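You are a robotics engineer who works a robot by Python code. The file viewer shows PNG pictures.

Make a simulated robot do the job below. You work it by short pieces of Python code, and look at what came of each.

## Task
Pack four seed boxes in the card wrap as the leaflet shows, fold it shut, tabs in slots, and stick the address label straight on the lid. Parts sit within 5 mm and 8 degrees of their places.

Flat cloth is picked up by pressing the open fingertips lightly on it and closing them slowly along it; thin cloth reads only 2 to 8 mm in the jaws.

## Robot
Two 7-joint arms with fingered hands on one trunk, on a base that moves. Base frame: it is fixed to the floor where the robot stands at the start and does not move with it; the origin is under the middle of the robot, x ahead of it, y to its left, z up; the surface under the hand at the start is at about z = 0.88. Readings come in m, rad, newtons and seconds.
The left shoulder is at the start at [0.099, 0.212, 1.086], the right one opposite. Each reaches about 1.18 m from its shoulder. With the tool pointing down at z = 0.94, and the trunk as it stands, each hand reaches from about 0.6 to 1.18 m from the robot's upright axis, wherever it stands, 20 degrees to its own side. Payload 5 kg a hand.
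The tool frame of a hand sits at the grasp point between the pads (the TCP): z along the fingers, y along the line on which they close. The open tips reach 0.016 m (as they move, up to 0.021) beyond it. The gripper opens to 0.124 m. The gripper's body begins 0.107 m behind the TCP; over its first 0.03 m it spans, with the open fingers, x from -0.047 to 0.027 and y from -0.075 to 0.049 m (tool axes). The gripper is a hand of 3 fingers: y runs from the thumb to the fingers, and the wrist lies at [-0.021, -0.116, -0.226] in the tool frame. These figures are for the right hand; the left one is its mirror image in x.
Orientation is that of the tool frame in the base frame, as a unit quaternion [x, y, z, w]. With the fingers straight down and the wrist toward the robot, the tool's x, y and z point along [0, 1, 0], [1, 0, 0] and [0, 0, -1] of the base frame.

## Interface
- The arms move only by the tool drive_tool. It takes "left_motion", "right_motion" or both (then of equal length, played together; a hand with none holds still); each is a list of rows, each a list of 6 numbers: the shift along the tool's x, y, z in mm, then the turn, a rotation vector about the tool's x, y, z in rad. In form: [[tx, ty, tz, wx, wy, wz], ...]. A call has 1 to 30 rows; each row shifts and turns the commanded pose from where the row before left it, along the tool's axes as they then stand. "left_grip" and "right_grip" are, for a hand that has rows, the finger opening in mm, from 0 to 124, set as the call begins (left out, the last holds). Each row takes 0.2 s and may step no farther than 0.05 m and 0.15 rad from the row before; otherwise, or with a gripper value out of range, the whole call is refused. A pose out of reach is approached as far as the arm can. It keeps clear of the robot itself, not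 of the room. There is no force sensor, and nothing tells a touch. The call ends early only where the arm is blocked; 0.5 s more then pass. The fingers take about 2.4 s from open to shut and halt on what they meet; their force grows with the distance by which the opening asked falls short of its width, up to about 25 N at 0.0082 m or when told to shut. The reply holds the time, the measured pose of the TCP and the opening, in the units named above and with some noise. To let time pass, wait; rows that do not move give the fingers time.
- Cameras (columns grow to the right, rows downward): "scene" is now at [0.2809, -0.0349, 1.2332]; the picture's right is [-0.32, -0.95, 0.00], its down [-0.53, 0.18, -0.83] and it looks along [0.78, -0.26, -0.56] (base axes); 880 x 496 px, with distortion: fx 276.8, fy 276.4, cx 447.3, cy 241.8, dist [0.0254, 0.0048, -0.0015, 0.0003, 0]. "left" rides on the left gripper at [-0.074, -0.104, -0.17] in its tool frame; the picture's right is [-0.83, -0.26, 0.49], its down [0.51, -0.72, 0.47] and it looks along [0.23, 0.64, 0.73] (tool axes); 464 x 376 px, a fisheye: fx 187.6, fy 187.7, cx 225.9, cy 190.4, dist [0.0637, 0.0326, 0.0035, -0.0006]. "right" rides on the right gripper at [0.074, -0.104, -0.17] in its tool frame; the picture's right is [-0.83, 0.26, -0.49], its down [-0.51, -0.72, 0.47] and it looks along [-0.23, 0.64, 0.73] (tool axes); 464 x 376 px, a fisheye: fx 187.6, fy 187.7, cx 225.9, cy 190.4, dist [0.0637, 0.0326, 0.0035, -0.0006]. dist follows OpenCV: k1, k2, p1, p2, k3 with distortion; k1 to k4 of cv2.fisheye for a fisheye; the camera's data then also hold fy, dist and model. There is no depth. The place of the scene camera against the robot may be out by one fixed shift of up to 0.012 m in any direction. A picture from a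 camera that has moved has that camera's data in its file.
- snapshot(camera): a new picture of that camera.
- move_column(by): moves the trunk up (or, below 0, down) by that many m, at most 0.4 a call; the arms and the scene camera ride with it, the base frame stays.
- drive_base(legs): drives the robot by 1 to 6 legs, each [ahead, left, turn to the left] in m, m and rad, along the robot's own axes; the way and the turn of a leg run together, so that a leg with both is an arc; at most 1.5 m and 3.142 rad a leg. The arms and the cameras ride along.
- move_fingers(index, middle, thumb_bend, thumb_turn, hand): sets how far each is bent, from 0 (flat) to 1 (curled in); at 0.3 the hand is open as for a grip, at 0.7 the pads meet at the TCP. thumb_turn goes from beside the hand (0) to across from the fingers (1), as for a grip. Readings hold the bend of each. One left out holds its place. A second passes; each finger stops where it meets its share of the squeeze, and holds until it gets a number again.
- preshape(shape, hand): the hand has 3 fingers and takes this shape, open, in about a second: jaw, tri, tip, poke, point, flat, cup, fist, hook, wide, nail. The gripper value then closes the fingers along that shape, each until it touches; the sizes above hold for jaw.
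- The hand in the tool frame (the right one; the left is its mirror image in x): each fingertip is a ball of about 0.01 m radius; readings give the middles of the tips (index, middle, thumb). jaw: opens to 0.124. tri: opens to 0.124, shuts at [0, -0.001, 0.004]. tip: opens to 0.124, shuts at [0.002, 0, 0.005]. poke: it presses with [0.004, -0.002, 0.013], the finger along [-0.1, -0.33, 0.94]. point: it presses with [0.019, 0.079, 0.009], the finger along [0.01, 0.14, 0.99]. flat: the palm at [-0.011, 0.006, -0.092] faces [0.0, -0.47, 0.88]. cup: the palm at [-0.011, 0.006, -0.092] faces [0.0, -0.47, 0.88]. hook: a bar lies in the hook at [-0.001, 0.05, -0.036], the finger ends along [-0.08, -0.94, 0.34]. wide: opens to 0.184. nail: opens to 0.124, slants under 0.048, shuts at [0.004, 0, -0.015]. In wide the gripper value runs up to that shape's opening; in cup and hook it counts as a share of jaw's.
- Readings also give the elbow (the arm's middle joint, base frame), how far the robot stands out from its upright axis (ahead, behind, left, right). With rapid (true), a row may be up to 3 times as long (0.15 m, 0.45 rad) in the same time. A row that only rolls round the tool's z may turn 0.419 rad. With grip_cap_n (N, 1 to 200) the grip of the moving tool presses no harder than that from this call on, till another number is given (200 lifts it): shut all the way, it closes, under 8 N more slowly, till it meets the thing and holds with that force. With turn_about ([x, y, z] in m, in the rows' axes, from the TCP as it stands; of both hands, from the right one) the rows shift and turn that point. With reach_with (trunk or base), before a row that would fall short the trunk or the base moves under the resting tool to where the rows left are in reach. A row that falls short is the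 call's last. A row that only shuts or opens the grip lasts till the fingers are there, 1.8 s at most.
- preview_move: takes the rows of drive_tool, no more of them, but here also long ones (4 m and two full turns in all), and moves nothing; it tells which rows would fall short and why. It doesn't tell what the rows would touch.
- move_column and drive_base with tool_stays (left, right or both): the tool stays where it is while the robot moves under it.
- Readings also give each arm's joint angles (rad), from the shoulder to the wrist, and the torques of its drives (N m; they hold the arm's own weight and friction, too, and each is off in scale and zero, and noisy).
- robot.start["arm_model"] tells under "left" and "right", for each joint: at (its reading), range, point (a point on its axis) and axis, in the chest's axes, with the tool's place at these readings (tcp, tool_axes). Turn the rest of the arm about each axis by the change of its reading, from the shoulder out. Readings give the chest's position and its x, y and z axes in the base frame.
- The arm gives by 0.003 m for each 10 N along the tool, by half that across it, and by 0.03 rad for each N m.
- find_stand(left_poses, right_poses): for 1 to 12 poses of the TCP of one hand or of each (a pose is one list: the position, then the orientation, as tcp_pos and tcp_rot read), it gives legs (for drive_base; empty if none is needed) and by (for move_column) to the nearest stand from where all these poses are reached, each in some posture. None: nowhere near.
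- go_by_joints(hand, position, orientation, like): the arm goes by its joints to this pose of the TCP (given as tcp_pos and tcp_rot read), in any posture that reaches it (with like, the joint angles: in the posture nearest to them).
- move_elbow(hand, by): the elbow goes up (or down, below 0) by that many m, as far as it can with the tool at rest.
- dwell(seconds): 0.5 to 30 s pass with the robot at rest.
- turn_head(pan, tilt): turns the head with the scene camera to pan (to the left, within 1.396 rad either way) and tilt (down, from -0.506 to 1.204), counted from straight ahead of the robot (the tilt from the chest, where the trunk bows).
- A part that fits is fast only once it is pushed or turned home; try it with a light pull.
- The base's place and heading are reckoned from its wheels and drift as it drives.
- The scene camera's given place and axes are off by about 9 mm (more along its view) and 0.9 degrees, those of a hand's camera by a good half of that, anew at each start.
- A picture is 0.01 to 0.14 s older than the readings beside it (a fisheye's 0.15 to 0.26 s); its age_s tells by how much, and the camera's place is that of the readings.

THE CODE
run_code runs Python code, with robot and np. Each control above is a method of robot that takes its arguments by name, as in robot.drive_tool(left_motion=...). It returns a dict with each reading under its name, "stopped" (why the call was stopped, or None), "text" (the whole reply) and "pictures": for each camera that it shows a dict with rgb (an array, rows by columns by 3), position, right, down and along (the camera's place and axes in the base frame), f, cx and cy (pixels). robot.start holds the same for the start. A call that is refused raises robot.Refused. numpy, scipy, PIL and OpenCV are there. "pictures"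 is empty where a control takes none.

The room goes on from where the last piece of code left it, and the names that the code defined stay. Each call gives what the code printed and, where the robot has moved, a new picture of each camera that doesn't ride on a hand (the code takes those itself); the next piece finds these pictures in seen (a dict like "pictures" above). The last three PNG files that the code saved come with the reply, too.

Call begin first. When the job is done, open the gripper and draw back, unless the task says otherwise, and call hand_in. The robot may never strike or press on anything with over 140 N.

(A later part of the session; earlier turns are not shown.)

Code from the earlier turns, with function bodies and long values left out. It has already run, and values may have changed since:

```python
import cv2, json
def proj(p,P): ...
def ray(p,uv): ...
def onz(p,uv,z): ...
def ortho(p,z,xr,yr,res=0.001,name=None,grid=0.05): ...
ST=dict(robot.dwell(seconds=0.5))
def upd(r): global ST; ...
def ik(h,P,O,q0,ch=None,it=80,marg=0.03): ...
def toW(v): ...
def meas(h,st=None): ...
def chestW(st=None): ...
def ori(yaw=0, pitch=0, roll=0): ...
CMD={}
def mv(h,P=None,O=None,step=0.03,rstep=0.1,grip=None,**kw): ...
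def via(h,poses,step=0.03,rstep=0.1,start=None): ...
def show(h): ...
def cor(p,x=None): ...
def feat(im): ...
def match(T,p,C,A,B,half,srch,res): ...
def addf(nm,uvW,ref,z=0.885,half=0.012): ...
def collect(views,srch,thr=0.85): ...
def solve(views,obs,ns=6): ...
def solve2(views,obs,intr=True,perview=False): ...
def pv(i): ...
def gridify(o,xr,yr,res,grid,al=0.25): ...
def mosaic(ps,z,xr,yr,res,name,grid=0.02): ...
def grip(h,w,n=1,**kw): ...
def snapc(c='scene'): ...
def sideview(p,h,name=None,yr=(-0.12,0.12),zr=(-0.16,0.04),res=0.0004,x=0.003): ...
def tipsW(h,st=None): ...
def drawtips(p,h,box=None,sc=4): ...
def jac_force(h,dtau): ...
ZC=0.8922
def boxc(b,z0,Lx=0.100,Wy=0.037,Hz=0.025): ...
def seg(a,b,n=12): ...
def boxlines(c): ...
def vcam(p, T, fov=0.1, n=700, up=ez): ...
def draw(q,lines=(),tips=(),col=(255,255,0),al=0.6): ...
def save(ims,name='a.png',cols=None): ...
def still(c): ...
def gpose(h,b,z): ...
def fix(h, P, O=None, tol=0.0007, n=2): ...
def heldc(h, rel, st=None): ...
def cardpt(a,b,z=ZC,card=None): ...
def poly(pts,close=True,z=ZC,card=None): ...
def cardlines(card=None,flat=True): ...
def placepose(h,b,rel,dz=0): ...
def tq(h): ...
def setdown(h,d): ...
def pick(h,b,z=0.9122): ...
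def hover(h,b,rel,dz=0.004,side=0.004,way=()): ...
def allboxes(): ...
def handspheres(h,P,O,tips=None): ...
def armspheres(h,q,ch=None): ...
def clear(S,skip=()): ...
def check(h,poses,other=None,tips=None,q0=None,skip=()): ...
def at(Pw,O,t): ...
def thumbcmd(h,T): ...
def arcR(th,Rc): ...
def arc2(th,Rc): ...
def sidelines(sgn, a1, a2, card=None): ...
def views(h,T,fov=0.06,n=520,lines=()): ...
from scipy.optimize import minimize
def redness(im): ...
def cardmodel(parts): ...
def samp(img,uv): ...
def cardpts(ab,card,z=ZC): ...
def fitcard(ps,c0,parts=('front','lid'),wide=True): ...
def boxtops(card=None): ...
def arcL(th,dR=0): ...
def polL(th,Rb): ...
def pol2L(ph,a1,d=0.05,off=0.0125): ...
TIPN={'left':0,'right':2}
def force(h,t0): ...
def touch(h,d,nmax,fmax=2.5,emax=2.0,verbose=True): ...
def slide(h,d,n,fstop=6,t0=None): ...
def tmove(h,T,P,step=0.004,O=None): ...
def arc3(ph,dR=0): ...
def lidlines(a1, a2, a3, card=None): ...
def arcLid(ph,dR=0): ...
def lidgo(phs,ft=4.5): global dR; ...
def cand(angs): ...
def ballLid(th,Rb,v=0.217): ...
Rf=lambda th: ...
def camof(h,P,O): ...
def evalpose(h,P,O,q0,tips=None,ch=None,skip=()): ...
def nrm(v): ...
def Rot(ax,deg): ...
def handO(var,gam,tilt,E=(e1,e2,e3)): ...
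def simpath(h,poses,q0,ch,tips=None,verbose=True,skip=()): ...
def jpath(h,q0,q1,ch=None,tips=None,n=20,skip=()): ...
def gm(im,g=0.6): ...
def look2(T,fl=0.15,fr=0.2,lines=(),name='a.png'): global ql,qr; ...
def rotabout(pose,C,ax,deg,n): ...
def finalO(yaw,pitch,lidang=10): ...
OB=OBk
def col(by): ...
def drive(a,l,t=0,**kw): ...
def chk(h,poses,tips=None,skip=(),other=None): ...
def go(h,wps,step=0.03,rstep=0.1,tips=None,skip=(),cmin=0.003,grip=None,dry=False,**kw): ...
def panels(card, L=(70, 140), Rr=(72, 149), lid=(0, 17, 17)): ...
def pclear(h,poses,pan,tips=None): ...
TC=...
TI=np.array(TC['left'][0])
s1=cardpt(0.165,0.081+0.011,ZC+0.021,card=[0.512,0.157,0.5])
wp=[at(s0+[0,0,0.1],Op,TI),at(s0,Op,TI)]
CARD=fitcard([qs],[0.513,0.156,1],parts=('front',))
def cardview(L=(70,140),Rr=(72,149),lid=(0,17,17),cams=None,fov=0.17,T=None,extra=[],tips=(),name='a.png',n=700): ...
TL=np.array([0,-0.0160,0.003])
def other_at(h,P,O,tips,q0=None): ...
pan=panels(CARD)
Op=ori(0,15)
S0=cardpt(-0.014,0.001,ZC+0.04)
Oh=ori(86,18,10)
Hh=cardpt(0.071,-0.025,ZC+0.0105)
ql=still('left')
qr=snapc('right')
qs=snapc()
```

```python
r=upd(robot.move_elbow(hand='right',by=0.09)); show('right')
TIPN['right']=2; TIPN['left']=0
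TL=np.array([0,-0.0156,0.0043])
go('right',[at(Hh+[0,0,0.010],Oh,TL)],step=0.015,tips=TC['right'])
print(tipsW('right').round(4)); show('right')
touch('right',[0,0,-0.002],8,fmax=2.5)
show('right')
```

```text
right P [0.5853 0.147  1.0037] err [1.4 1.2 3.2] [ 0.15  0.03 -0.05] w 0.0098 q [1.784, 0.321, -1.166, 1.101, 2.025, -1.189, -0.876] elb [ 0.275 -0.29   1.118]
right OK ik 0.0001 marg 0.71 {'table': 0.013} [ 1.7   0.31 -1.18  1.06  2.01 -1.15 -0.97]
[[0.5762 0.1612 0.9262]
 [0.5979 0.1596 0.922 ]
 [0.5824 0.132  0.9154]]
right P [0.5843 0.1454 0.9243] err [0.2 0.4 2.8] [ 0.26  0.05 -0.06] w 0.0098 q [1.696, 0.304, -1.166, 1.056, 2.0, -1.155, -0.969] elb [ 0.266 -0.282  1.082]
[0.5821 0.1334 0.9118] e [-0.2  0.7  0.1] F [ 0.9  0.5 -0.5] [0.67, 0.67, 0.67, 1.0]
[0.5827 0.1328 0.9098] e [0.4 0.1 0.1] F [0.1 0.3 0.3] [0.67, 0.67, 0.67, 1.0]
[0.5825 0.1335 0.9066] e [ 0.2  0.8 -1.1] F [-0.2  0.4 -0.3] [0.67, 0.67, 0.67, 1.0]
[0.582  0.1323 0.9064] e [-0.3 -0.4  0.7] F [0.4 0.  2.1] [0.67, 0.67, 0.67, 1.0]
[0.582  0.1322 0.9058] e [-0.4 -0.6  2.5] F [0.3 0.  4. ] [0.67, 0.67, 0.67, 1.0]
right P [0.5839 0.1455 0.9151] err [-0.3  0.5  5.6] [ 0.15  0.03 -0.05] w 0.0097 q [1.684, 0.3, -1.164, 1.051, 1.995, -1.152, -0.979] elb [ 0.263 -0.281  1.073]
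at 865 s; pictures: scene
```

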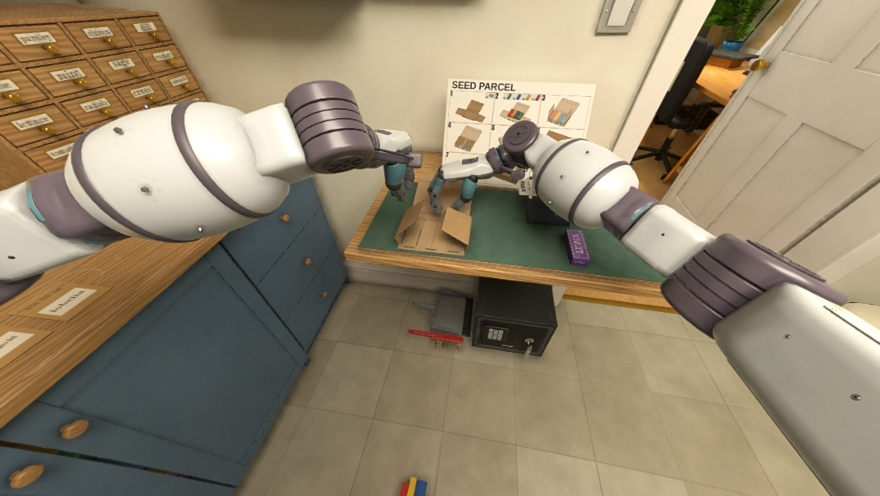

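```python
mv('right',CMD['right'][0]+[0,0,-0.0015]); show('right')
go('left',[(S0+[0,0,0.1],Op),(S0,Op)],tips=TC['left'],step=0.015); show('left')
go('left',[(cardpt(-0.012,0.06,ZC+0.045),Op)],tips=TC['left'],step=0.006)
ql=still('left'); qr=snapc('right'); qs=snapc()
cardview(cams=(ql,qr,qs),L=(50,105),n=560)
```

```text
right P [0.5831 0.145  0.9145] err [-1.1  0.   6.5] [ 0.15  0.03 -0.05] w 0.0115 q [1.682, 0.3, -1.164, 1.049, 1.993, -1.152, -0.979] elb [ 0.266 -0.278  1.075]
left OK ik 0.0002 marg 0.33 {'table': 0.024, 'other': 0.028} [ 1.54  0.81 -1.22  2.1   0.41 -1.38  1.23]
left P [0.4978 0.1578 0.9332] err [ 0.2 -0.1  1. ] [-0.21  0.07 -0.2 ] w 0.0103 q [1.543, 0.815, -1.215, 2.103, 0.412, -1.375, 1.227] elb [0.141 0.578 1.068]
left OK ik 0.0000 marg 0.40 {'table': 0.025, 'other': 0.028} [ 1.53  0.93 -1.19  2.11  0.46 -1.29  1.19]
at 871 s; pictures: scene, a.png
```

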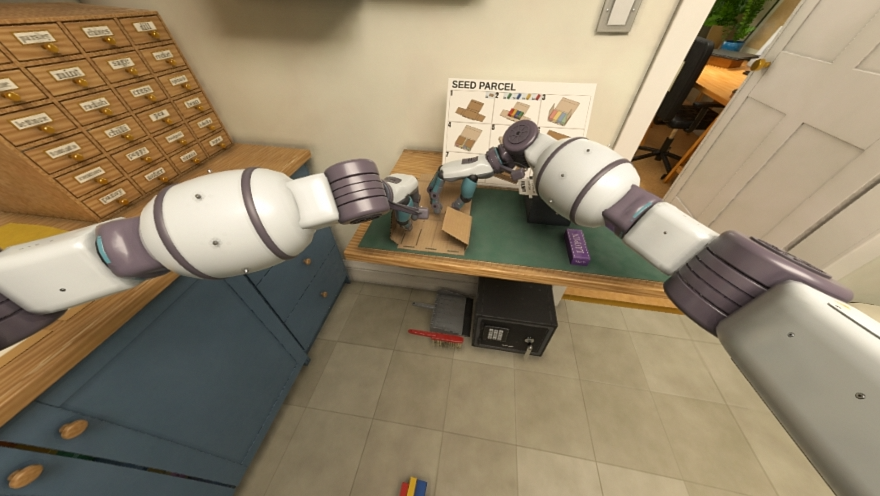

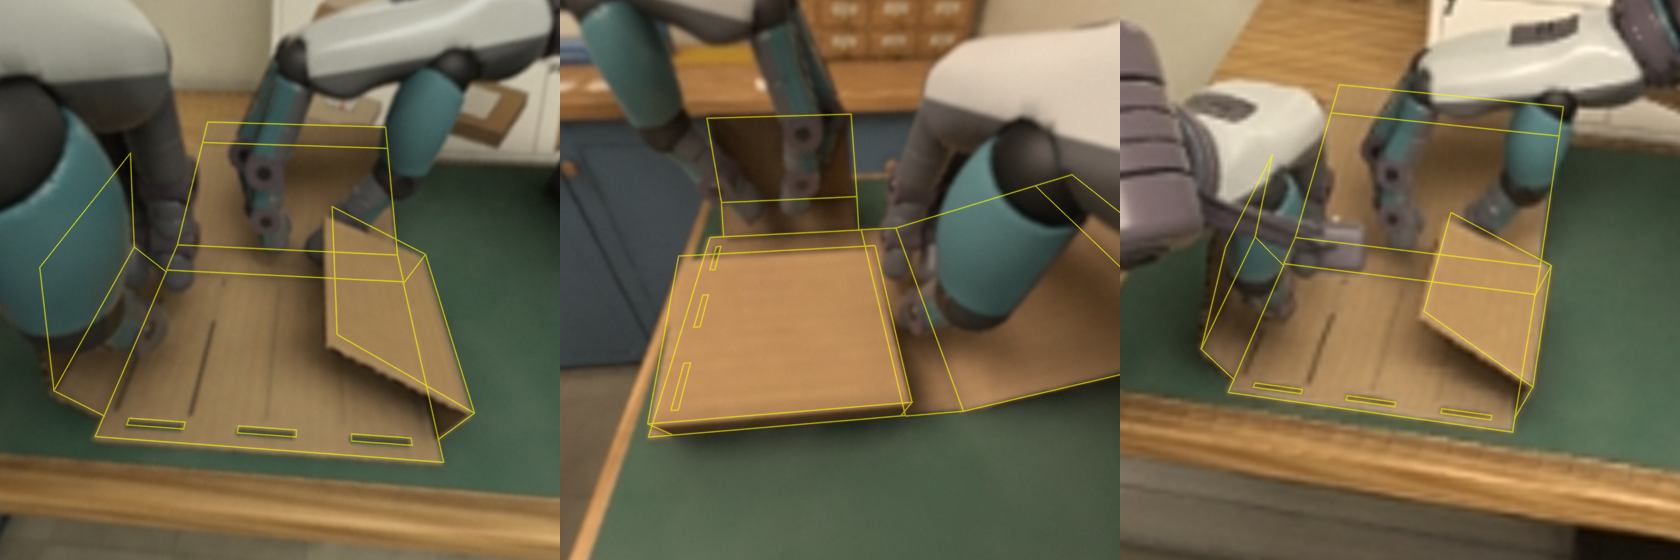

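```python
go('left',[(cardpt(-0.012,0.118,ZC+0.045),Op)],tips=TC['left'],step=0.006)
ql=still('left'); qr=snapc('right'); qs=snapc()
cardview(cams=(ql,qr,qs),L=(0,48),n=560,T=cardpt(0,0.05,0.92),name='a.png')
go('left',[(cardpt(-0.012,0.04,ZC+0.05),Op),(cardpt(-0.02,0.04,ZC+0.13),Op)],tips=TC['left'],step=0.015)
ql=still('left'); qr=snapc('right'); qs=snapc()
cardview(cams=(ql,qr,qs),L=(24,94),n=560,T=cardpt(0,0.05,0.92),name='b.png')
```

```text
left OK ik 0.0000 marg 0.40 {'table': 0.029, 'other': 0.039} [ 1.52  1.04 -1.17  2.11  0.5  -1.18  1.14]
left OK ik 0.0002 marg 0.35 {'table': 0.03, 'other': 0.031} [ 1.65  0.89 -1.13  2.16  0.59 -1.43  1.15]
at 878 s; pictures: scene, a.png, b.png
```

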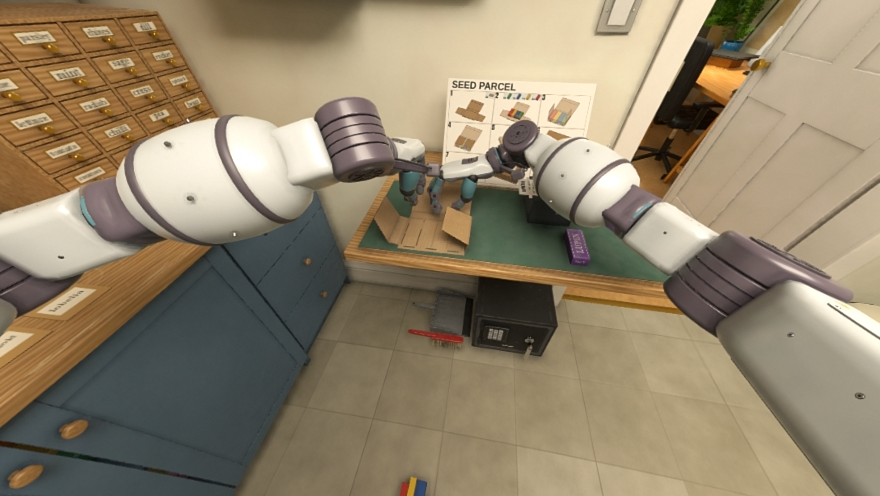

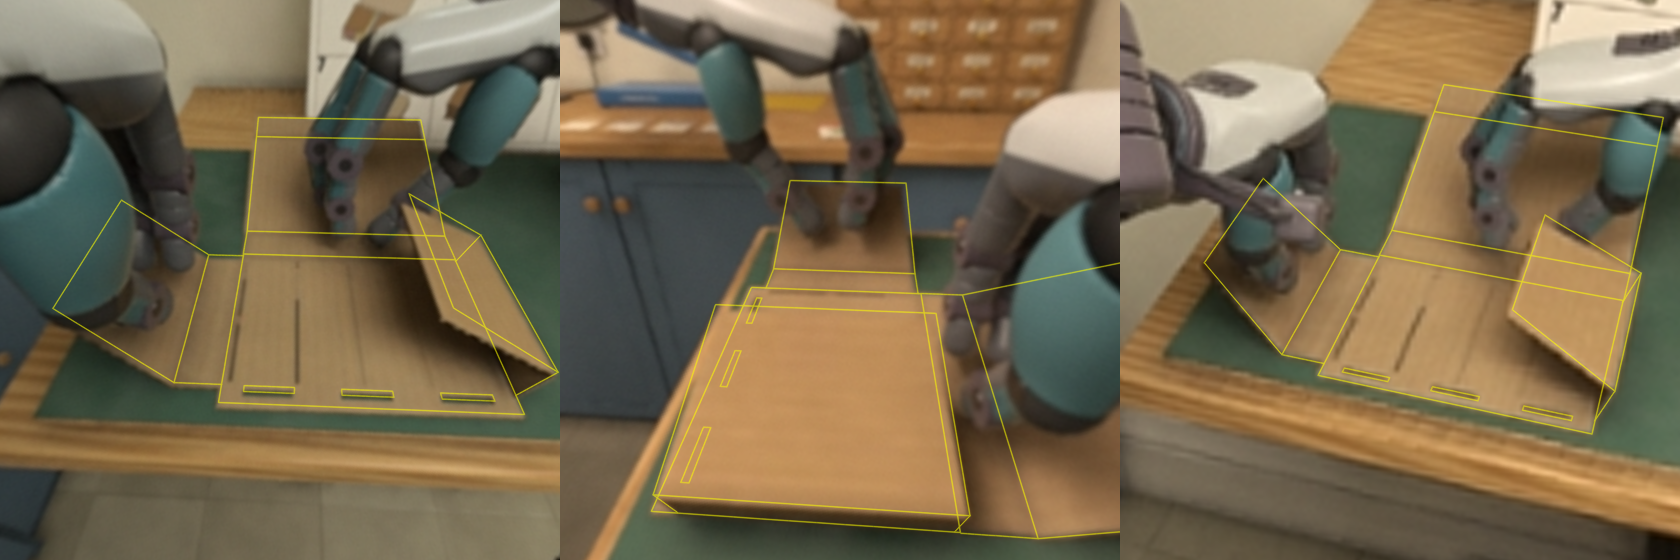

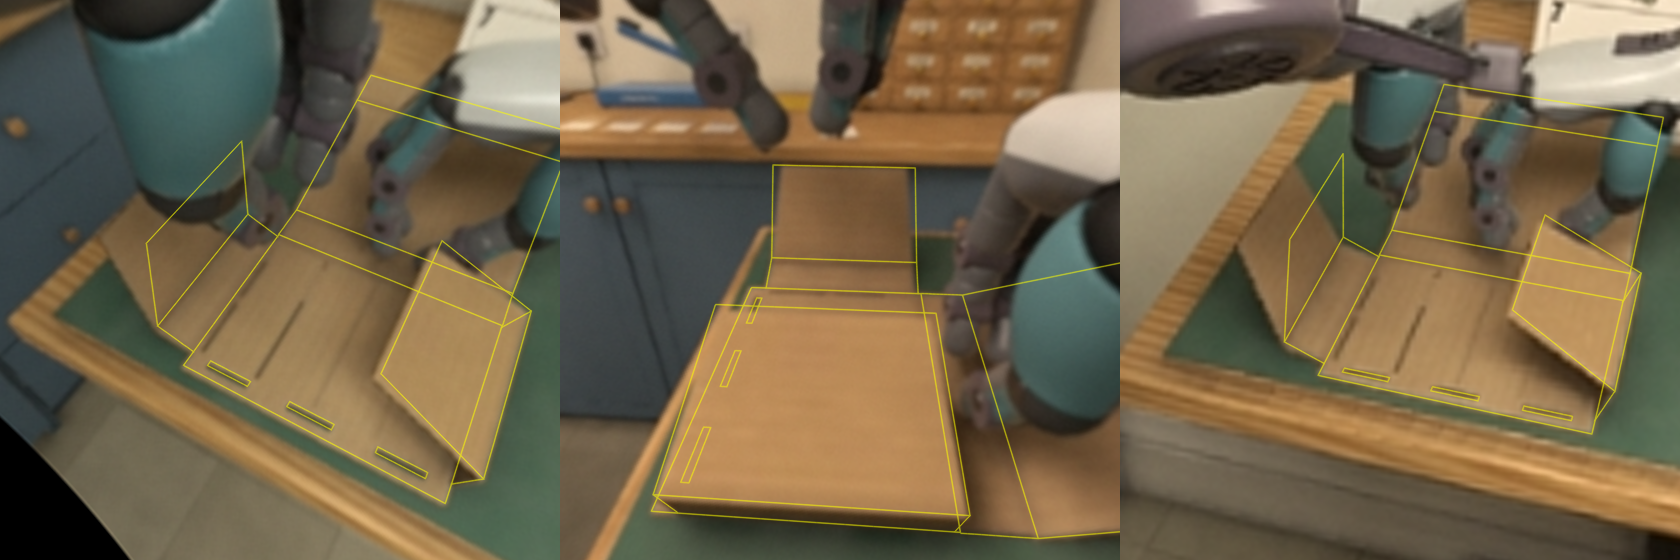

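```python
go('left',[(cardpt(-0.02,0.09,ZC+0.17),Op)],tips=TC['left'])
P,O=CMD['right']
go('right',[(P+[0,0,0.012],O)],step=0.005,tips=TC['right'],skip=('table',))
go('right',[(P+[0,0,0.12],O),([0.52,-0.05,1.08],ori(30,15))],tips=TC['right'])
pan=panels(CARD,L=(15,70))
TLl=np.array([-0.0005,-0.016,0.003]); Ohl=ori(-82,18,-10); Hl=cardpt(0.071,0.025,ZC+0.014)
wph=[([0.56,0.22,1.10],ori(-45,18,-5)),at(Hl+[0,0,0.1],Ohl,TLl),at(Hl+[0,0,0.008],Ohl,TLl)]
go('left',wph,tips=TC['left'],dry=True); pclear('left',via('left',wph),pan,TC['left'])
em,mm,res,qh=chk('left',via('left',wph),TC['left'])
So,_,_=other_at('left',*wph[-1],TC['left'],qh)
S0=cardpt(-0.014,0.008,ZC+0.04)
wpr=[(S0+[0,0,0.1],Op),(S0,Op),(cardpt(-0.012,-0.105,ZC+0.045),Op)]
em,mm,res,q_=chk('right',via('right',wpr),TC['right'],other=So); print(round(em,4),round(mm,2),{k:round(float(v),3) for k,v in res.items() if v<0.05})
pclear('right',via('right',wpr[:2]),pan,TC['right'])
```

```text
left OK ik 0.0000 marg 0.35 {} [ 1.68  0.99 -1.07  2.16  0.7  -1.39  1.08]
right OK ik 0.0000 marg 0.71 {} [ 1.7   0.31 -1.19  1.06  2.01 -1.15 -0.97]
right OK ik 0.0000 marg 0.52 {'table': 0.039} [ 1.96  0.9  -1.37  1.99  1.03 -0.96  0.7 ]
left OK ik 0.0000 marg 0.38 {'table': 0.014} [ 1.6   0.6  -1.    1.15  2.02 -1.31 -1.06]
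  panels {'Rf': 0.021, 'back': 0.011, 'lid': 0.012}
0.0 0.38 {'table': 0.024, 'other': 0.029}
  panels {'Rf': 0.009}
at 884 s; pictures: scene
```

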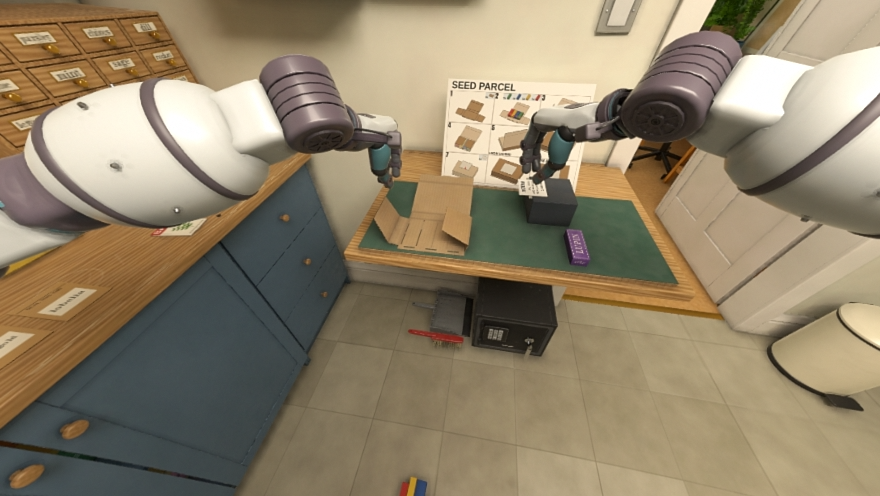

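```python
TIPN['left']=2
go('left',wph,tips=TC['left'],step=0.02)
touch('left',[0,0,-0.002],8,fmax=2.5); mv('left',CMD['left'][0]+[0,0,-0.0015]); show('left')
go('right',wpr[:2],tips=TC['right'],step=0.015)
go('right',[(cardpt(-0.012,-0.055,ZC+0.045),Op)],tips=TC['right'],step=0.006)
ql=still('left'); qr=snapc('right'); qs=snapc()
cardview(cams=(ql,qr,qs),L=(15,70),Rr=(50,108),n=560,T=cardpt(0,-0.02,0.92))
```

```text
left OK ik 0.0000 marg 0.38 {'table': 0.014} [ 1.6   0.6  -1.    1.15  2.02 -1.31 -1.06]
[0.5827 0.181  0.9116] e [-1.1 -0.3  1.3] F [0.  0.1 0.5] [0.66, 0.67, 0.66, 1.0]
[0.5817 0.1819 0.9091] e [-2.1  0.6  0.8] F [ 0.1 -0.3  0.1] [0.66, 0.67, 0.66, 1.0]
[0.5829 0.1816 0.908 ] e [-0.9  0.3  1.7] F [-0.1  0.   1.5] [0.66, 0.67, 0.66, 1.0]
[0.5839 0.1801 0.9077] e [-1.   0.8  3.5] F [0.1 0.2 3.8] [0.66, 0.67, 0.67, 1.0]
left P [0.5864 0.1682 0.9132] err [0.6 0.8 2.8] [-0.01 -0.09  0.06] w 0.0087 q [1.578, 0.595, -0.974, 1.138, 1.998, -1.321, -1.07] elb [0.203 0.496 1.06 ]
right OK ik 0.0000 marg 0.38 {'table': 0.024, 'other': 0.028} [ 1.81  0.34 -1.54  1.87  0.43 -1.55  1.52]
right OK ik 0.0001 marg 0.47 {'table': 0.025, 'other': 0.03} [ 1.81  0.47 -1.53  1.95  0.44 -1.5   1.5 ]
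at 901 s; pictures: scene, a.png
```

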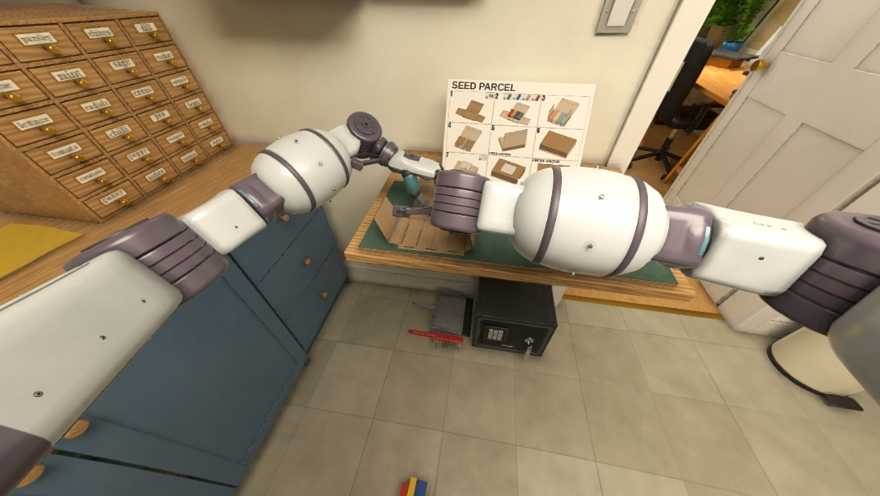

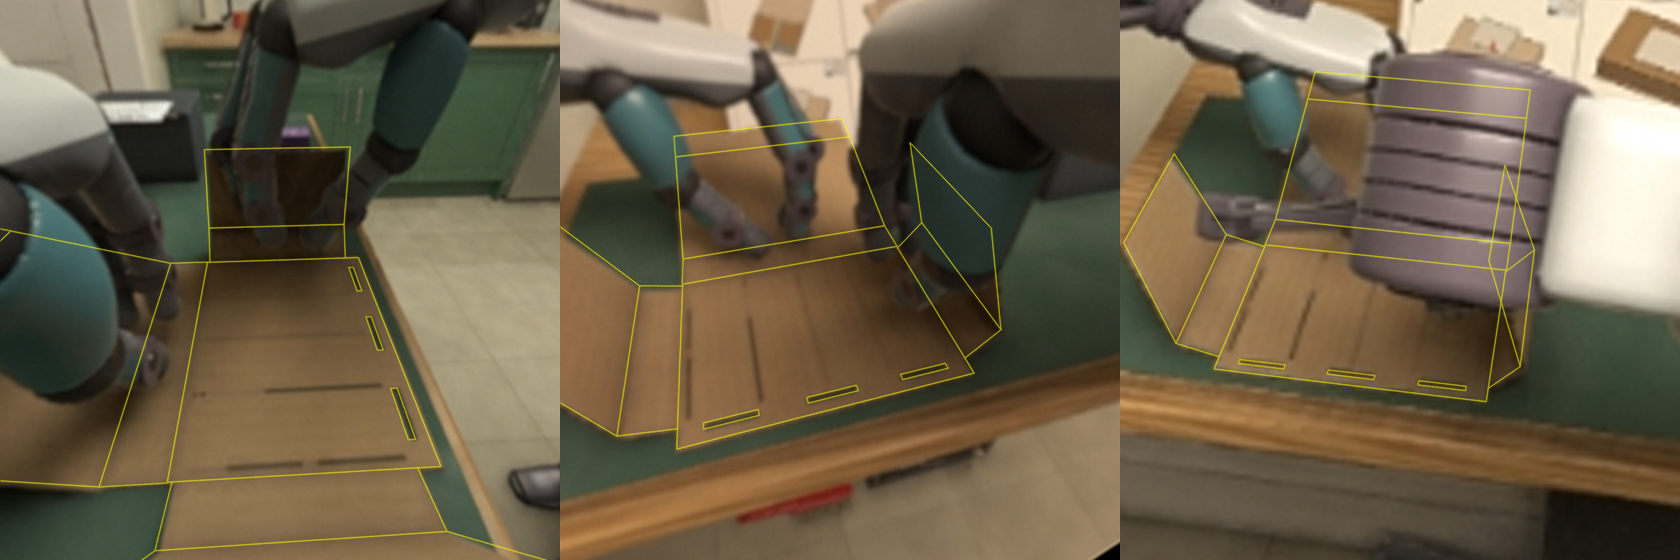

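```python
go('right',[(cardpt(-0.012,-0.108,ZC+0.045),Op)],tips=TC['right'],step=0.006)
go('right',[(cardpt(-0.012,-0.04,ZC+0.05),Op),(cardpt(-0.02,-0.04,ZC+0.13),Op),(cardpt(-0.02,-0.14,ZC+0.17),ori(10,15))],tips=TC['right'],step=0.015)
P,O=CMD['left']
go('left',[(P+[0,0,0.012],O)],step=0.005,tips=TC['left'],skip=('table',))
go('left',[(P+[0,0,0.12],O),(cardpt(-0.0,0.08,ZC+0.17),ori(-20,15))],tips=TC['left'])
ql=still('left'); qr=snapc('right'); qs=snapc()
CARD=fitcard([ql,qs],CARD,parts=('front',)); print(CARD)
cardview(cams=(ql,qr,qs),L=(15,70),Rr=(15,82),n=560,T=cardpt(0,0.0,0.92),fov=0.19)
```

```text
right OK ik 0.0001 marg 0.50 {'table': 0.029, 'other': 0.038} [ 1.81  0.58 -1.53  2.01  0.45 -1.45  1.48]
right OK ik 0.0002 marg 0.41 {'table': 0.03, 'other': 0.034} [ 1.95  0.71 -1.4   2.1   0.7  -1.37  1.23]
left OK ik 0.0000 marg 0.68 {} [ 1.6   0.6  -0.99  1.14  2.02 -1.32 -1.07]
left OK ik 0.0000 marg 0.46 {} [ 1.72  1.04 -1.11  2.05  0.94 -1.06  0.71]
[0.5105, 0.1574, -0.1896]
at 913 s; pictures: scene, a.png
```

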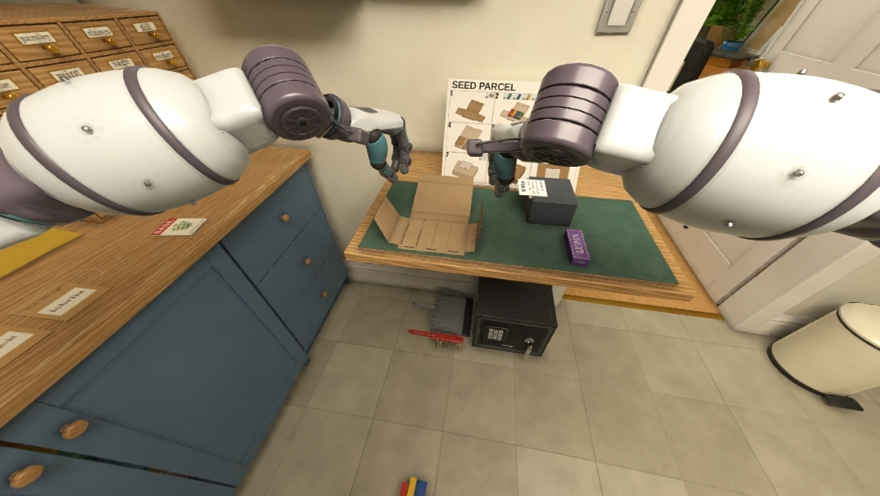

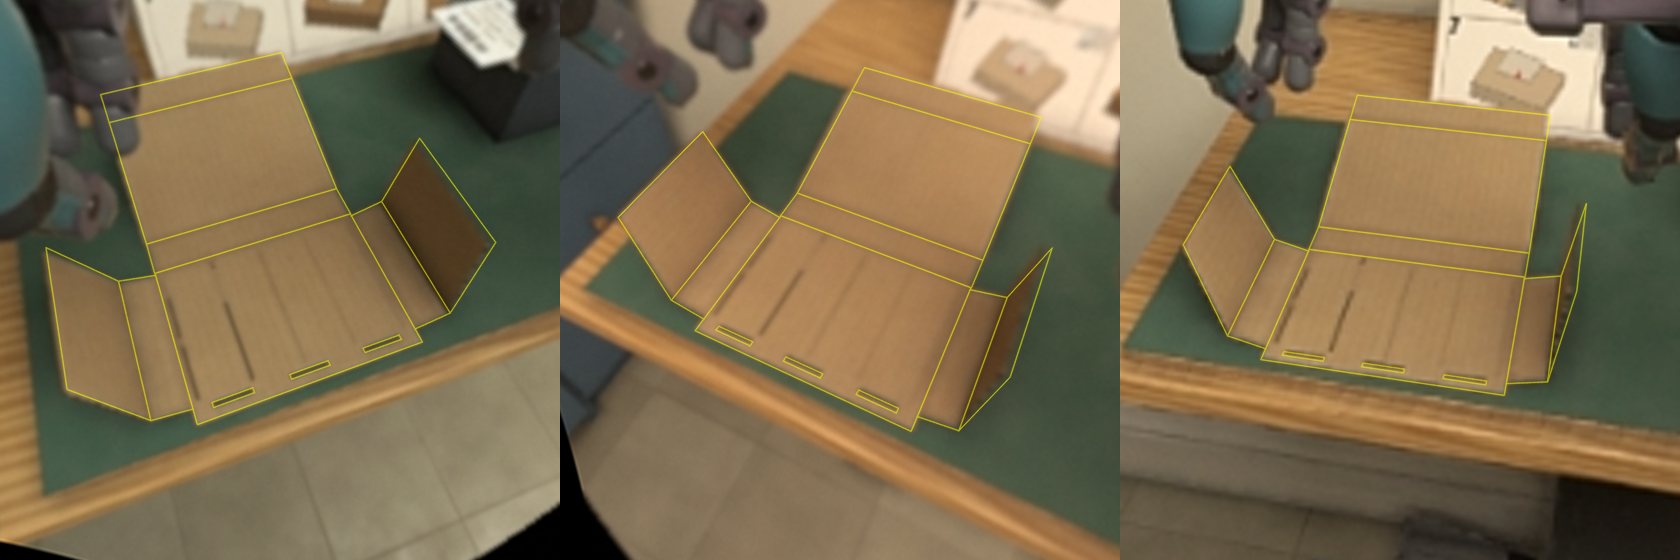

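```python
pl=via('left',[([0.45,0.17,1.12],ori(-10,15))]); pr=via('right',[([0.45,-0.2,1.12],ori(10,15))])
go('right',[([0.48,-0.2,1.10],ori(10,15))],tips=TC['right']); go('left',[([0.48,0.16,1.10],ori(-10,15))],tips=TC['left'])
drive(-0.28,-0.06)
OB['knees']=((-0.75,-0.25,0),(-0.32,0.22,0.5))
print(toW(ST['left_elbow']),toW(ST['right_elbow']))
qs=snapc()
for uv in [(310,150)]: print(onz(qs,uv,0.9))
```

```text
right OK ik 0.0000 marg 0.36 {} [ 1.97  1.16 -1.33  2.15  0.93 -1.11  0.93]
left OK ik 0.0000 marg 0.35 {} [ 1.77  0.87 -1.11  2.17  0.77 -1.4   1.02]
drive None [-0.535 -0.01   0.   ] -0.007 [0.197 0.104 1.101] [ 0.196 -0.256  1.103]
[-0.13223252  0.54701468  1.1563    ] [-0.23740042 -0.65022289  1.2196    ]
[[0.59926312 0.62601822 0.9       ]]
at 920 s; pictures: scene
```

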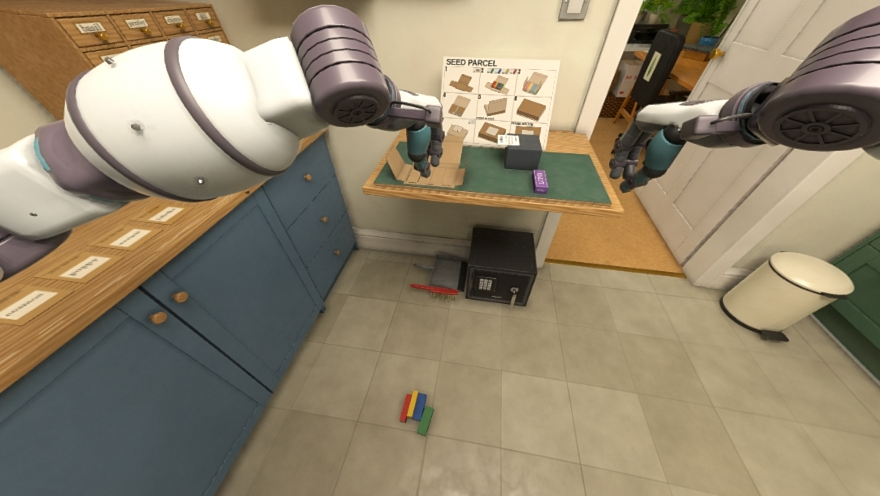

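```python
print(onz(qs,[(355,250),(270,403),(322,312)],0.0).round(3))
v=ray(qs,(328,129))[0]
for z in (0.95,0.9,0.85,0.8): print(z,(qs['position']+v*(z-qs['position'][2])/v[2]).round(3), onz(qs,[(0,378)],z).round(3))
go('left',[([0.2,0.05,1.0],ori(-10,15))],tips=TC['left'])
r=upd(robot.move_elbow(hand='left',by=-0.15)); show('left')
```

```text
[[0.957 0.809 0.   ]
 [0.006 0.811 0.   ]
 [0.463 0.804 0.   ]]
0.95 [0.674 0.577 0.95 ] [[-0.209  0.607  0.95 ]]
0.9 [0.791 0.648 0.9  ] [[-0.2    0.681  0.9  ]]
0.85 [0.908 0.718 0.85 ] [[-0.19   0.755  0.85 ]]
0.8 [1.026 0.788 0.8  ] [[-0.181  0.829  0.8  ]]
left OK ik 0.0000 marg 0.35 {} [ 1.67  0.78 -1.21  2.14  0.57 -1.37  1.12]
left P [0.1998 0.0504 1.0016] err [-0.2  0.4  1.6] [-0.29 -0.07 -0.18] w 0.0101 q [1.276, 0.562, -0.716, 2.145, 0.421, -1.557, 0.761] elb [-0.14   0.433  0.951]
at 924 s; pictures: scene
```

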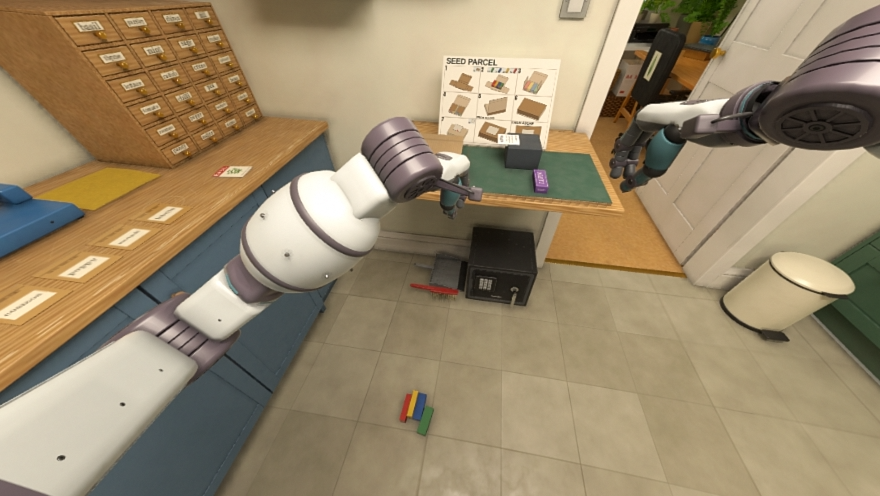

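```python
OB['counter']=((-1,0.71,0.75),(1.1,1.5,0.88)); OB['cab']=((-1,0.73,0),(1.1,1.5,0.88))
go('right',[([0.2,-0.28,0.95],ori(10,15))],tips=TC['right'])
col(-0.22); col(-0.204)
upd(robot.turn_head(pan=0.2,tilt=0.9))
go('left',[([0.2,0.35,0.45],ori(-20,10))],tips=TC['left'],grip=120)
go('right',[([0.12,-0.05,0.35],ori(10,5)),([0.09,0.06,0.13],ori(0,0))],tips=TC['right'],grip=120)
qr=still('right'); qs=snapc()
o=ortho(qr,0.025,(-0.06,0.18),(0.06,0.28),0.0003,None,0.02)
save([o],'a.png')
```

```text
right OK ik 0.0000 marg 0.36 {} [ 1.76  1.2  -1.43  2.12  0.66 -0.9   1.03]
col None [-0.203, 0.36] [-0.431 -0.013  1.026] [0.2   0.051 0.781] [ 0.202 -0.28   0.73 ]
col None [0.0, 0.563] [-0.375 -0.012  0.829] [0.2   0.052 0.577] [ 0.201 -0.279  0.524]
left OK ik 0.0000 marg 0.13 {} [ 0.86  0.59  0.21  2.14  0.83 -1.37 -0.13]
right OK ik 0.0000 marg 0.14 {'arm_knees': 0.013} [ 0.95  0.27 -0.95  1.81 -0.29 -1.3   1.02]
at 940 s; pictures: scene, a.png
```

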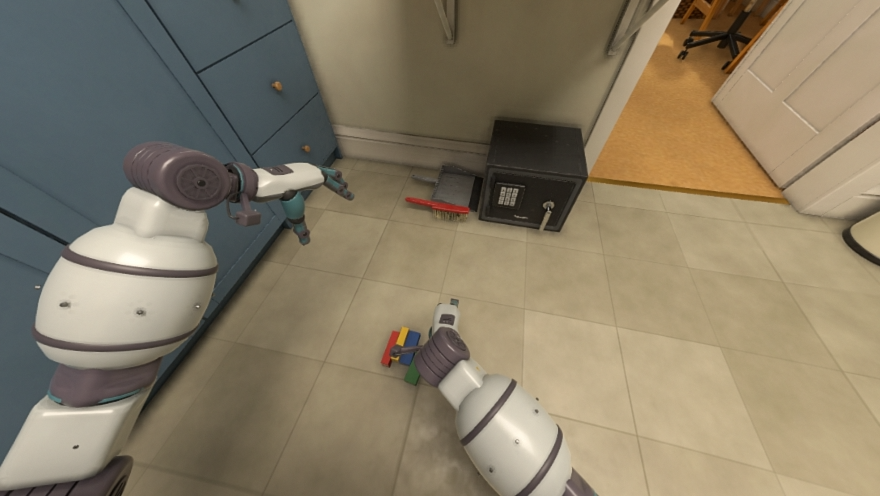

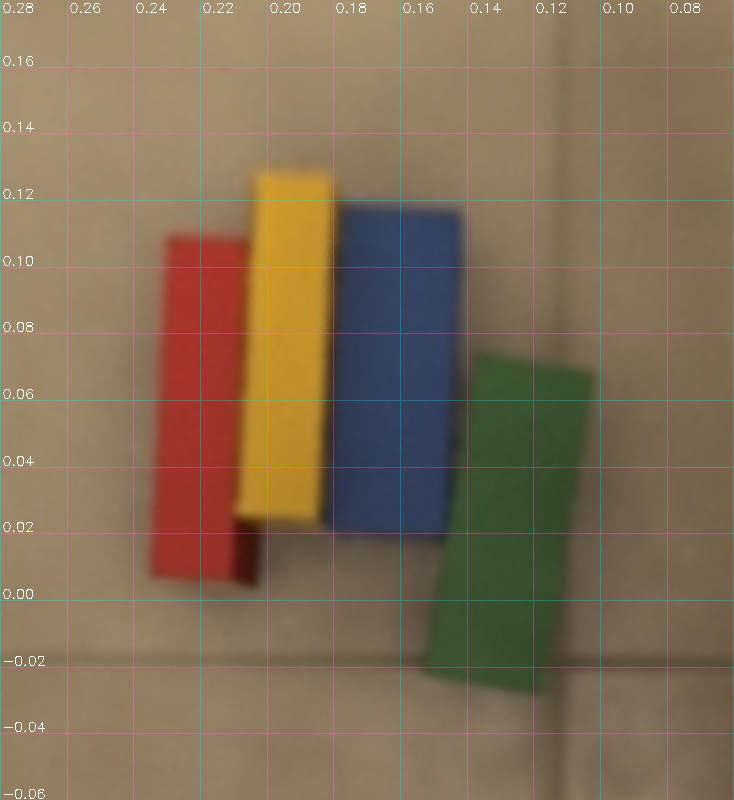

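```python
from scipy.spatial import ConvexHull
def cscore(rgb,c):
    x=np.log(cv2.GaussianBlur(rgb,(0,0),0.5).astype(np.float32)+8); r,g,b=x[...,0],x[...,1],x[...,2]
    return {'green':g-0.65*r-0.35*b,'blue':b-0.7*r-0.3*g,'yellow':0.3*r+0.7*g-b-np.maximum(0,r-g-0.35)*2,'red':r-g}[c]
DIM={'flat':(0.100,0.037,0.025),'side':(0.100,0.025,0.037)}
def fitbox(ps,c,b0,kind,z0=0.0,wide=True):
    S=[cscore(p['rgb'],c) for p in ps]
    def score(b,dpx=1.3):
        C=boxc(b,z0,*DIM[kind]); sc=0
        for p,s in zip(ps,S):
            uv=proj(p,C); hull=ConvexHull(uv).vertices; cen=uv.mean(0)
            for i,j in zip(hull,np.roll(hull,-1)):
                n=max(3,int(np.linalg.norm(C[i]-C[j])/0.003)); t=(np.arange(n)+0.5)/n
                e=proj(p,C[i]+t[:,None]*(C[j]-C[i])); dd=uv[j]-uv[i]; nn=np.array([dd[1],-dd[0]])/np.linalg.norm(dd)
                if nn@(e.mean(0)-cen)<0: nn=-nn
                sc+=np.clip(samp(s,e-nn*dpx)-samp(s,e+nn*dpx),-0.1,0.3).sum()
        return sc
    b=np.array(b0,float)
    if wide:
        best=max((score(b+[a,v,y],3),a,v,y) for a in np.arange(-0.012,0.0121,0.004) for v in np.arange(-0.016,0.0161,0.004) for y in np.arange(-8,8.1,4)); b=b+best[1:]
    o=minimize(lambda x:-score(b+x*[0.001,0.001,0.7]),np.zeros(3),method='Nelder-Mead',options=dict(initial_simplex=np.r_[np.zeros((1,3)),np.eye(3)*2],xatol=0.03,fatol=1e-3))
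    return [round(float(v),4) for v in b+o.x*[0.001,0.001,0.7]]
BX={'green':([0.0225,0.1275,-9],'flat'),'blue':([0.068,0.163,-3],'flat'),'yellow':([0.075,0.193,-3],'side'),'red':([0.056,0.2165,-3],'side')}
for c,(b,k) in BX.items(): BX[c]=(fitbox([qr],c,b,k,wide=False),k)
print(BX)
def allboxlines(): return sum([boxlines(boxc(b,0,*DIM[k])) for b,k in BX.values()],[])
save([gm(draw(vcam(qr,[0.055,0.17,0.02],0.1,700),allboxlines()),0.8)],'a.png')
OB.pop('parcel',None)
TB={'right':[[0.008,0.058,0.005],[-0.016,0.058,0.005],[0,-0.058,0.003]],'left':[[-0.008,0.058,0.005],[0.016,0.058,0.005],[0,-0.058,0.003]]}
def lean(yaw,l): return Rot([0,0,1],yaw)@Rot([1,0,0],l)@ori(0)   # l>0: hand body leans to its right
print(lean(0,60)[:,2].round(2))
for nm,wps in {'g1':[([0.0225,0.13,0.023],lean(-9,-12)),([0.0225,0.11,0.09],lean(-9,-12)),([0.2,-0.05,0.09],lean(-60,63)),([0.2,-0.05,0.03],lean(-60,63))],
 'g1b':[([0.0225,0.13,0.023],lean(-9,-12)),([0.0225,0.11,0.09],lean(-9,-12)),([0.2,-0.05,0.09],lean(-9,63)),([0.2,-0.05,0.03],lean(-9,63))],
 'g2':[([0.15,0.0,0.13],lean(60,0)),([0.15,-0.05,0.13],lean(120,0)),([0.15,-0.05,0.03],lean(120,0)),([0.15,-0.05,0.1],lean(120,0)),([0.15,-0.1,0.1],lean(0,55)),([0.15,-0.1,0.03],lean(0,55))],
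 'g3':[([0.1,0.0,0.13],lean(60,0)),([0.1,-0.05,0.13],lean(120,0)),([0.1,-0.05,0.13],lean(175,0)),([0.1,-0.05,0.023],lean(175,0))]}.items():
    print(nm,end=' '); go('right',wps,tips=TB['right'],dry=True,cmin=-0.001)
```

```text
{'green': ([0.0234, 0.1276, -9.1462], 'flat'), 'blue': ([0.0708, 0.1623, -3.3921], 'flat'), 'yellow': ([0.074, 0.1942, -4.1367], 'side'), 'red': ([0.0557, 0.2182, -2.2576], 'side')}
[ 0.    0.87 -0.5 ]
g1 right REFUSED ik 0.0329 marg 0.00 {'floor': 0.002, 'arm_knees': -0.06} [ 0.64 -0.08 -0.24  1.27 -1.7  -0.43  3.  ]
g1b right REFUSED ik 0.0000 marg 0.41 {'floor': 0.002, 'arm_knees': -0.06} [ 1.1   0.5  -1.04  1.14  0.37  0.27  1.49]
g2 right OK ik 0.0000 marg 0.36 {'floor': 0.003, 'arm_knees': 0.026} [ 0.98  0.58 -0.86  1.27  2.48 -0.26 -0.86]
g3 right OK ik 0.0000 marg 0.56 {'floor': 0.007, 'arm_knees': 0.024} [ 1.7   0.28 -1.71  1.06  1.63 -1.37 -2.3 ]
at 940 s; pictures: a.png
```

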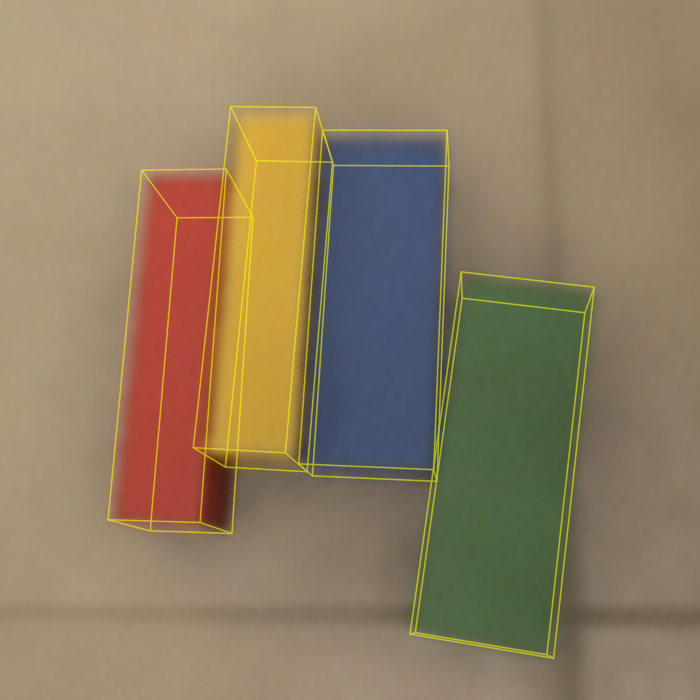

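```python
OB.pop('knees',None)
for y in (0,20,40,60):
  for P in ([0.1,-0.05],[0.05,0.0]):
    print(y,P,end=' '); go('right',[([0.0225,0.11,0.09],lean(-9,-12)),([*P,0.09],lean(y,63)),([*P,0.03],lean(y,63))],tips=TB['right'],dry=True,cmin=-0.001)
go('right',[([0.05,0.04,0.10],ori(0,0)),([0.05,0.04,0.028],ori(0,0))],tips=TB['right'],step=0.02,grip=10)
grip('right',None,2); print(tipsW('right').round(4))
touch('right',[0,0,-0.002],12,fmax=2.5); print(tipsW('right').round(4),meas('right')[0])
mv('right',CMD['right'][0]+[0,0,0.08],step=0.02)
```

```text
0 [0.1, -0.05] right OK ik 0.0000 marg 0.47 {'floor': 0.002} [ 1.07  0.62 -1.18  1.27  0.4   0.33  1.44]
0 [0.05, 0.0] right OK ik 0.0000 marg 0.47 {'floor': 0.002} [ 0.9   0.55 -1.01  1.36  0.21  0.25  1.47]
20 [0.1, -0.05] right OK ik 0.0001 marg 0.33 {'floor': 0.002} [ 1.69  0.51 -2.24  1.1   0.97  0.75  1.36]
20 [0.05, 0.0] right OK ik 0.0002 marg 0.47 {'floor': 0.002} [ 1.58  0.55 -2.05  1.22  0.91  0.6   1.24]
40 [0.1, -0.05] right OK ik 0.0002 marg 0.47 {'floor': 0.002} [ 1.2   0.39 -0.88  0.85  2.15 -1.07 -0.85]
40 [0.05, 0.0] right OK ik 0.0002 marg 0.47 {'floor': 0.002} [ 1.13  0.42 -0.94  1.02  2.15 -0.93 -0.8 ]
60 [0.1, -0.05] right OK ik 0.0001 marg 0.39 {'floor': 0.002} [ 1.39  0.19 -0.86  0.43  1.93 -1.45 -1.03]
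60 [0.05, 0.0] right OK ik 0.0001 marg 0.47 {'floor': 0.002} [ 1.26  0.26 -0.9   0.75  1.93 -1.31 -0.88]
right OK ik 0.0000 marg 0.68 {'floor': 0.012} [ 0.86  0.28 -0.96  1.65 -0.39 -1.1   1.12]
[[0.0702 0.0466 0.0219]
 [0.068  0.0234 0.0227]
 [0.0393 0.0383 0.0237]]
[0.0389 0.0381 0.0193] e [-1.  -0.1 -0.5] F [ 0.6  0.1 -1.2] [0.67, 0.67, 0.66, 1.0]
[0.04   0.0395 0.0175] e [ 0.1  1.2 -0.3] F [ 1.2  0.5 -1.7] [0.67, 0.67, 0.66, 1.0]
[0.0396 0.0389 0.0158] e [-0.3  0.7  0. ] F [ 0.4 -0.3 -0.3] [0.67, 0.67, 0.66, 1.0]
[0.0388 0.0385 0.0144] e [-1.1  0.2  0.6] F [ 1.4  0.7 -2.3] [0.67, 0.67, 0.66, 1.0]
[0.0388 0.0389 0.0142] e [-1.1  0.7  2.4] F [0.4 0.1 2.5] [0.67, 0.67, 0.66, 1.0]
[0.0398 0.039  0.0126] e [-0.3  2.1  3.7] F [-0.9 -0.4  8.7] [0.67, 0.67, 0.68, 1.0]
[[0.0705 0.0487 0.0116]
 [0.0684 0.0255 0.0124]
 [0.0398 0.039  0.0126]] [0.05531761 0.04012384 0.0167    ]
at 948 s; pictures: scene
```

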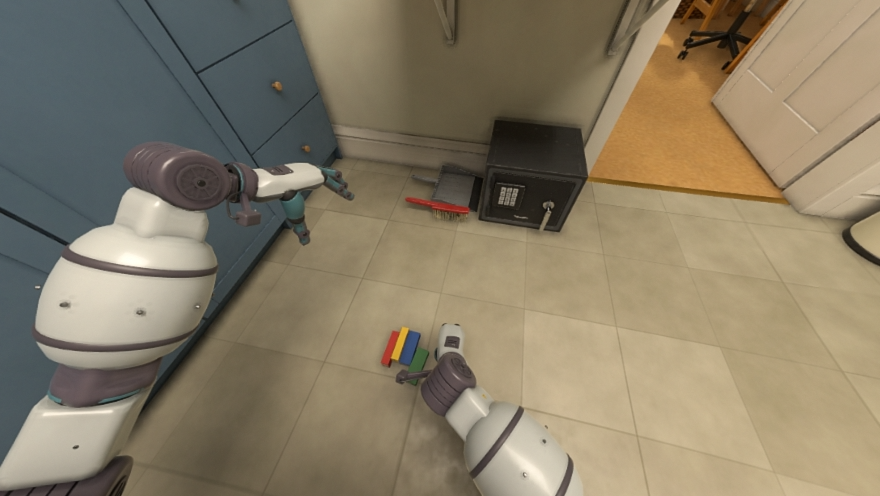

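```python
def fpick(h,c,yawh,l=0,off=0.002,zt=0.0225,way=(),show_=True):
    b,k=BX[c]; O=lean(yawh,l); sx=1 if h=='right' else -1
    Hh_=DIM[k][2]; zt=zt+(Hh_-0.025)*0.5
    Pg=np.array([b[0],b[1],zt-0.005])-O[:,2]*0.005+O[:,0]*off*sx
    go(h,list(way)+[(Pg+[0,0,0.07],O)],tips=TB[h],grip=122); fix(h,Pg+[0,0,0.07],n=1)
    q=still(h); b2=fitbox([q],c,b,k,wide=False); print('refit',b2); 
    d=np.array([b2[0]-b[0],b2[1]-b[1],0]); BX[c]=(b2,k)
    if np.linalg.norm(d)>0.008: raise RuntimeError('box moved?')
    go(h,[(CMD[h][0]+d+[0,0,-0.045],O),(CMD[h][0]+d+[0,0,-0.07],O)],step=0.012,tips=TB[h],cmin=-0.002); show(h)
    grip(h,80,grip_cap_n=8); print('width',ST[h+'_gripper_width'],ST[h+'_fingertips'])
    Pm,Om=meas(h); C=boxc(b2,0,*DIM[k]); rel=(C-Pm)@Om
    rel[:,1]-=rel[:,1].mean()-0.5*(ST[h+'_fingertips'][0][1]+ST[h+'_fingertips'][2][1])
    mv(h,CMD[h][0]+[0,0,0.06],step=0.012); print('after lift',ST[h+'_gripper_width'])
    HELD[h]=rel
    if show_: heldview(h)
HELD={}
def heldpts(h): P,O=meas(h); return P+HELD[h]@O.T
def heldview(h,name='a.png'):
    global qh_,qs
    qh_=still(h); qs=snapc(); C=heldpts(h)
    save([gm(draw(vcam(qh_,C.mean(0),0.09,600),boxlines(C)),0.8),draw(vcam(qs,C.mean(0),0.15,600),boxlines(C))],name)
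fpick('right','green',-9,-10,0.001)
```

```text
right OK ik 0.0000 marg 0.44 {} [ 0.88  0.04 -1.03  1.62 -0.59 -1.5   1.14]
refit [0.0233, 0.1304, -9.856]
right OK ik 0.0002 marg 0.41 {'floor': 0.007} [ 1.05  0.09 -1.27  1.45 -0.43 -1.48  1.4 ]
right P [0.0246 0.1322 0.0227] err [ 5.4 -0.8 -1.9] [-0.17 -0.5   0.03] w 0.1164 q [1.047, 0.089, -1.262, 1.436, -0.443, -1.471, 1.398] elb [-0.249 -0.232  0.348]
width 0.0985 [[0.0096, 0.0614, 0.0047], [-0.0168, 0.0615, 0.0045], [-0.0005, -0.0547, 0.0045]]
after lift 0.0968
at 957 s; pictures: scene, a.png
```

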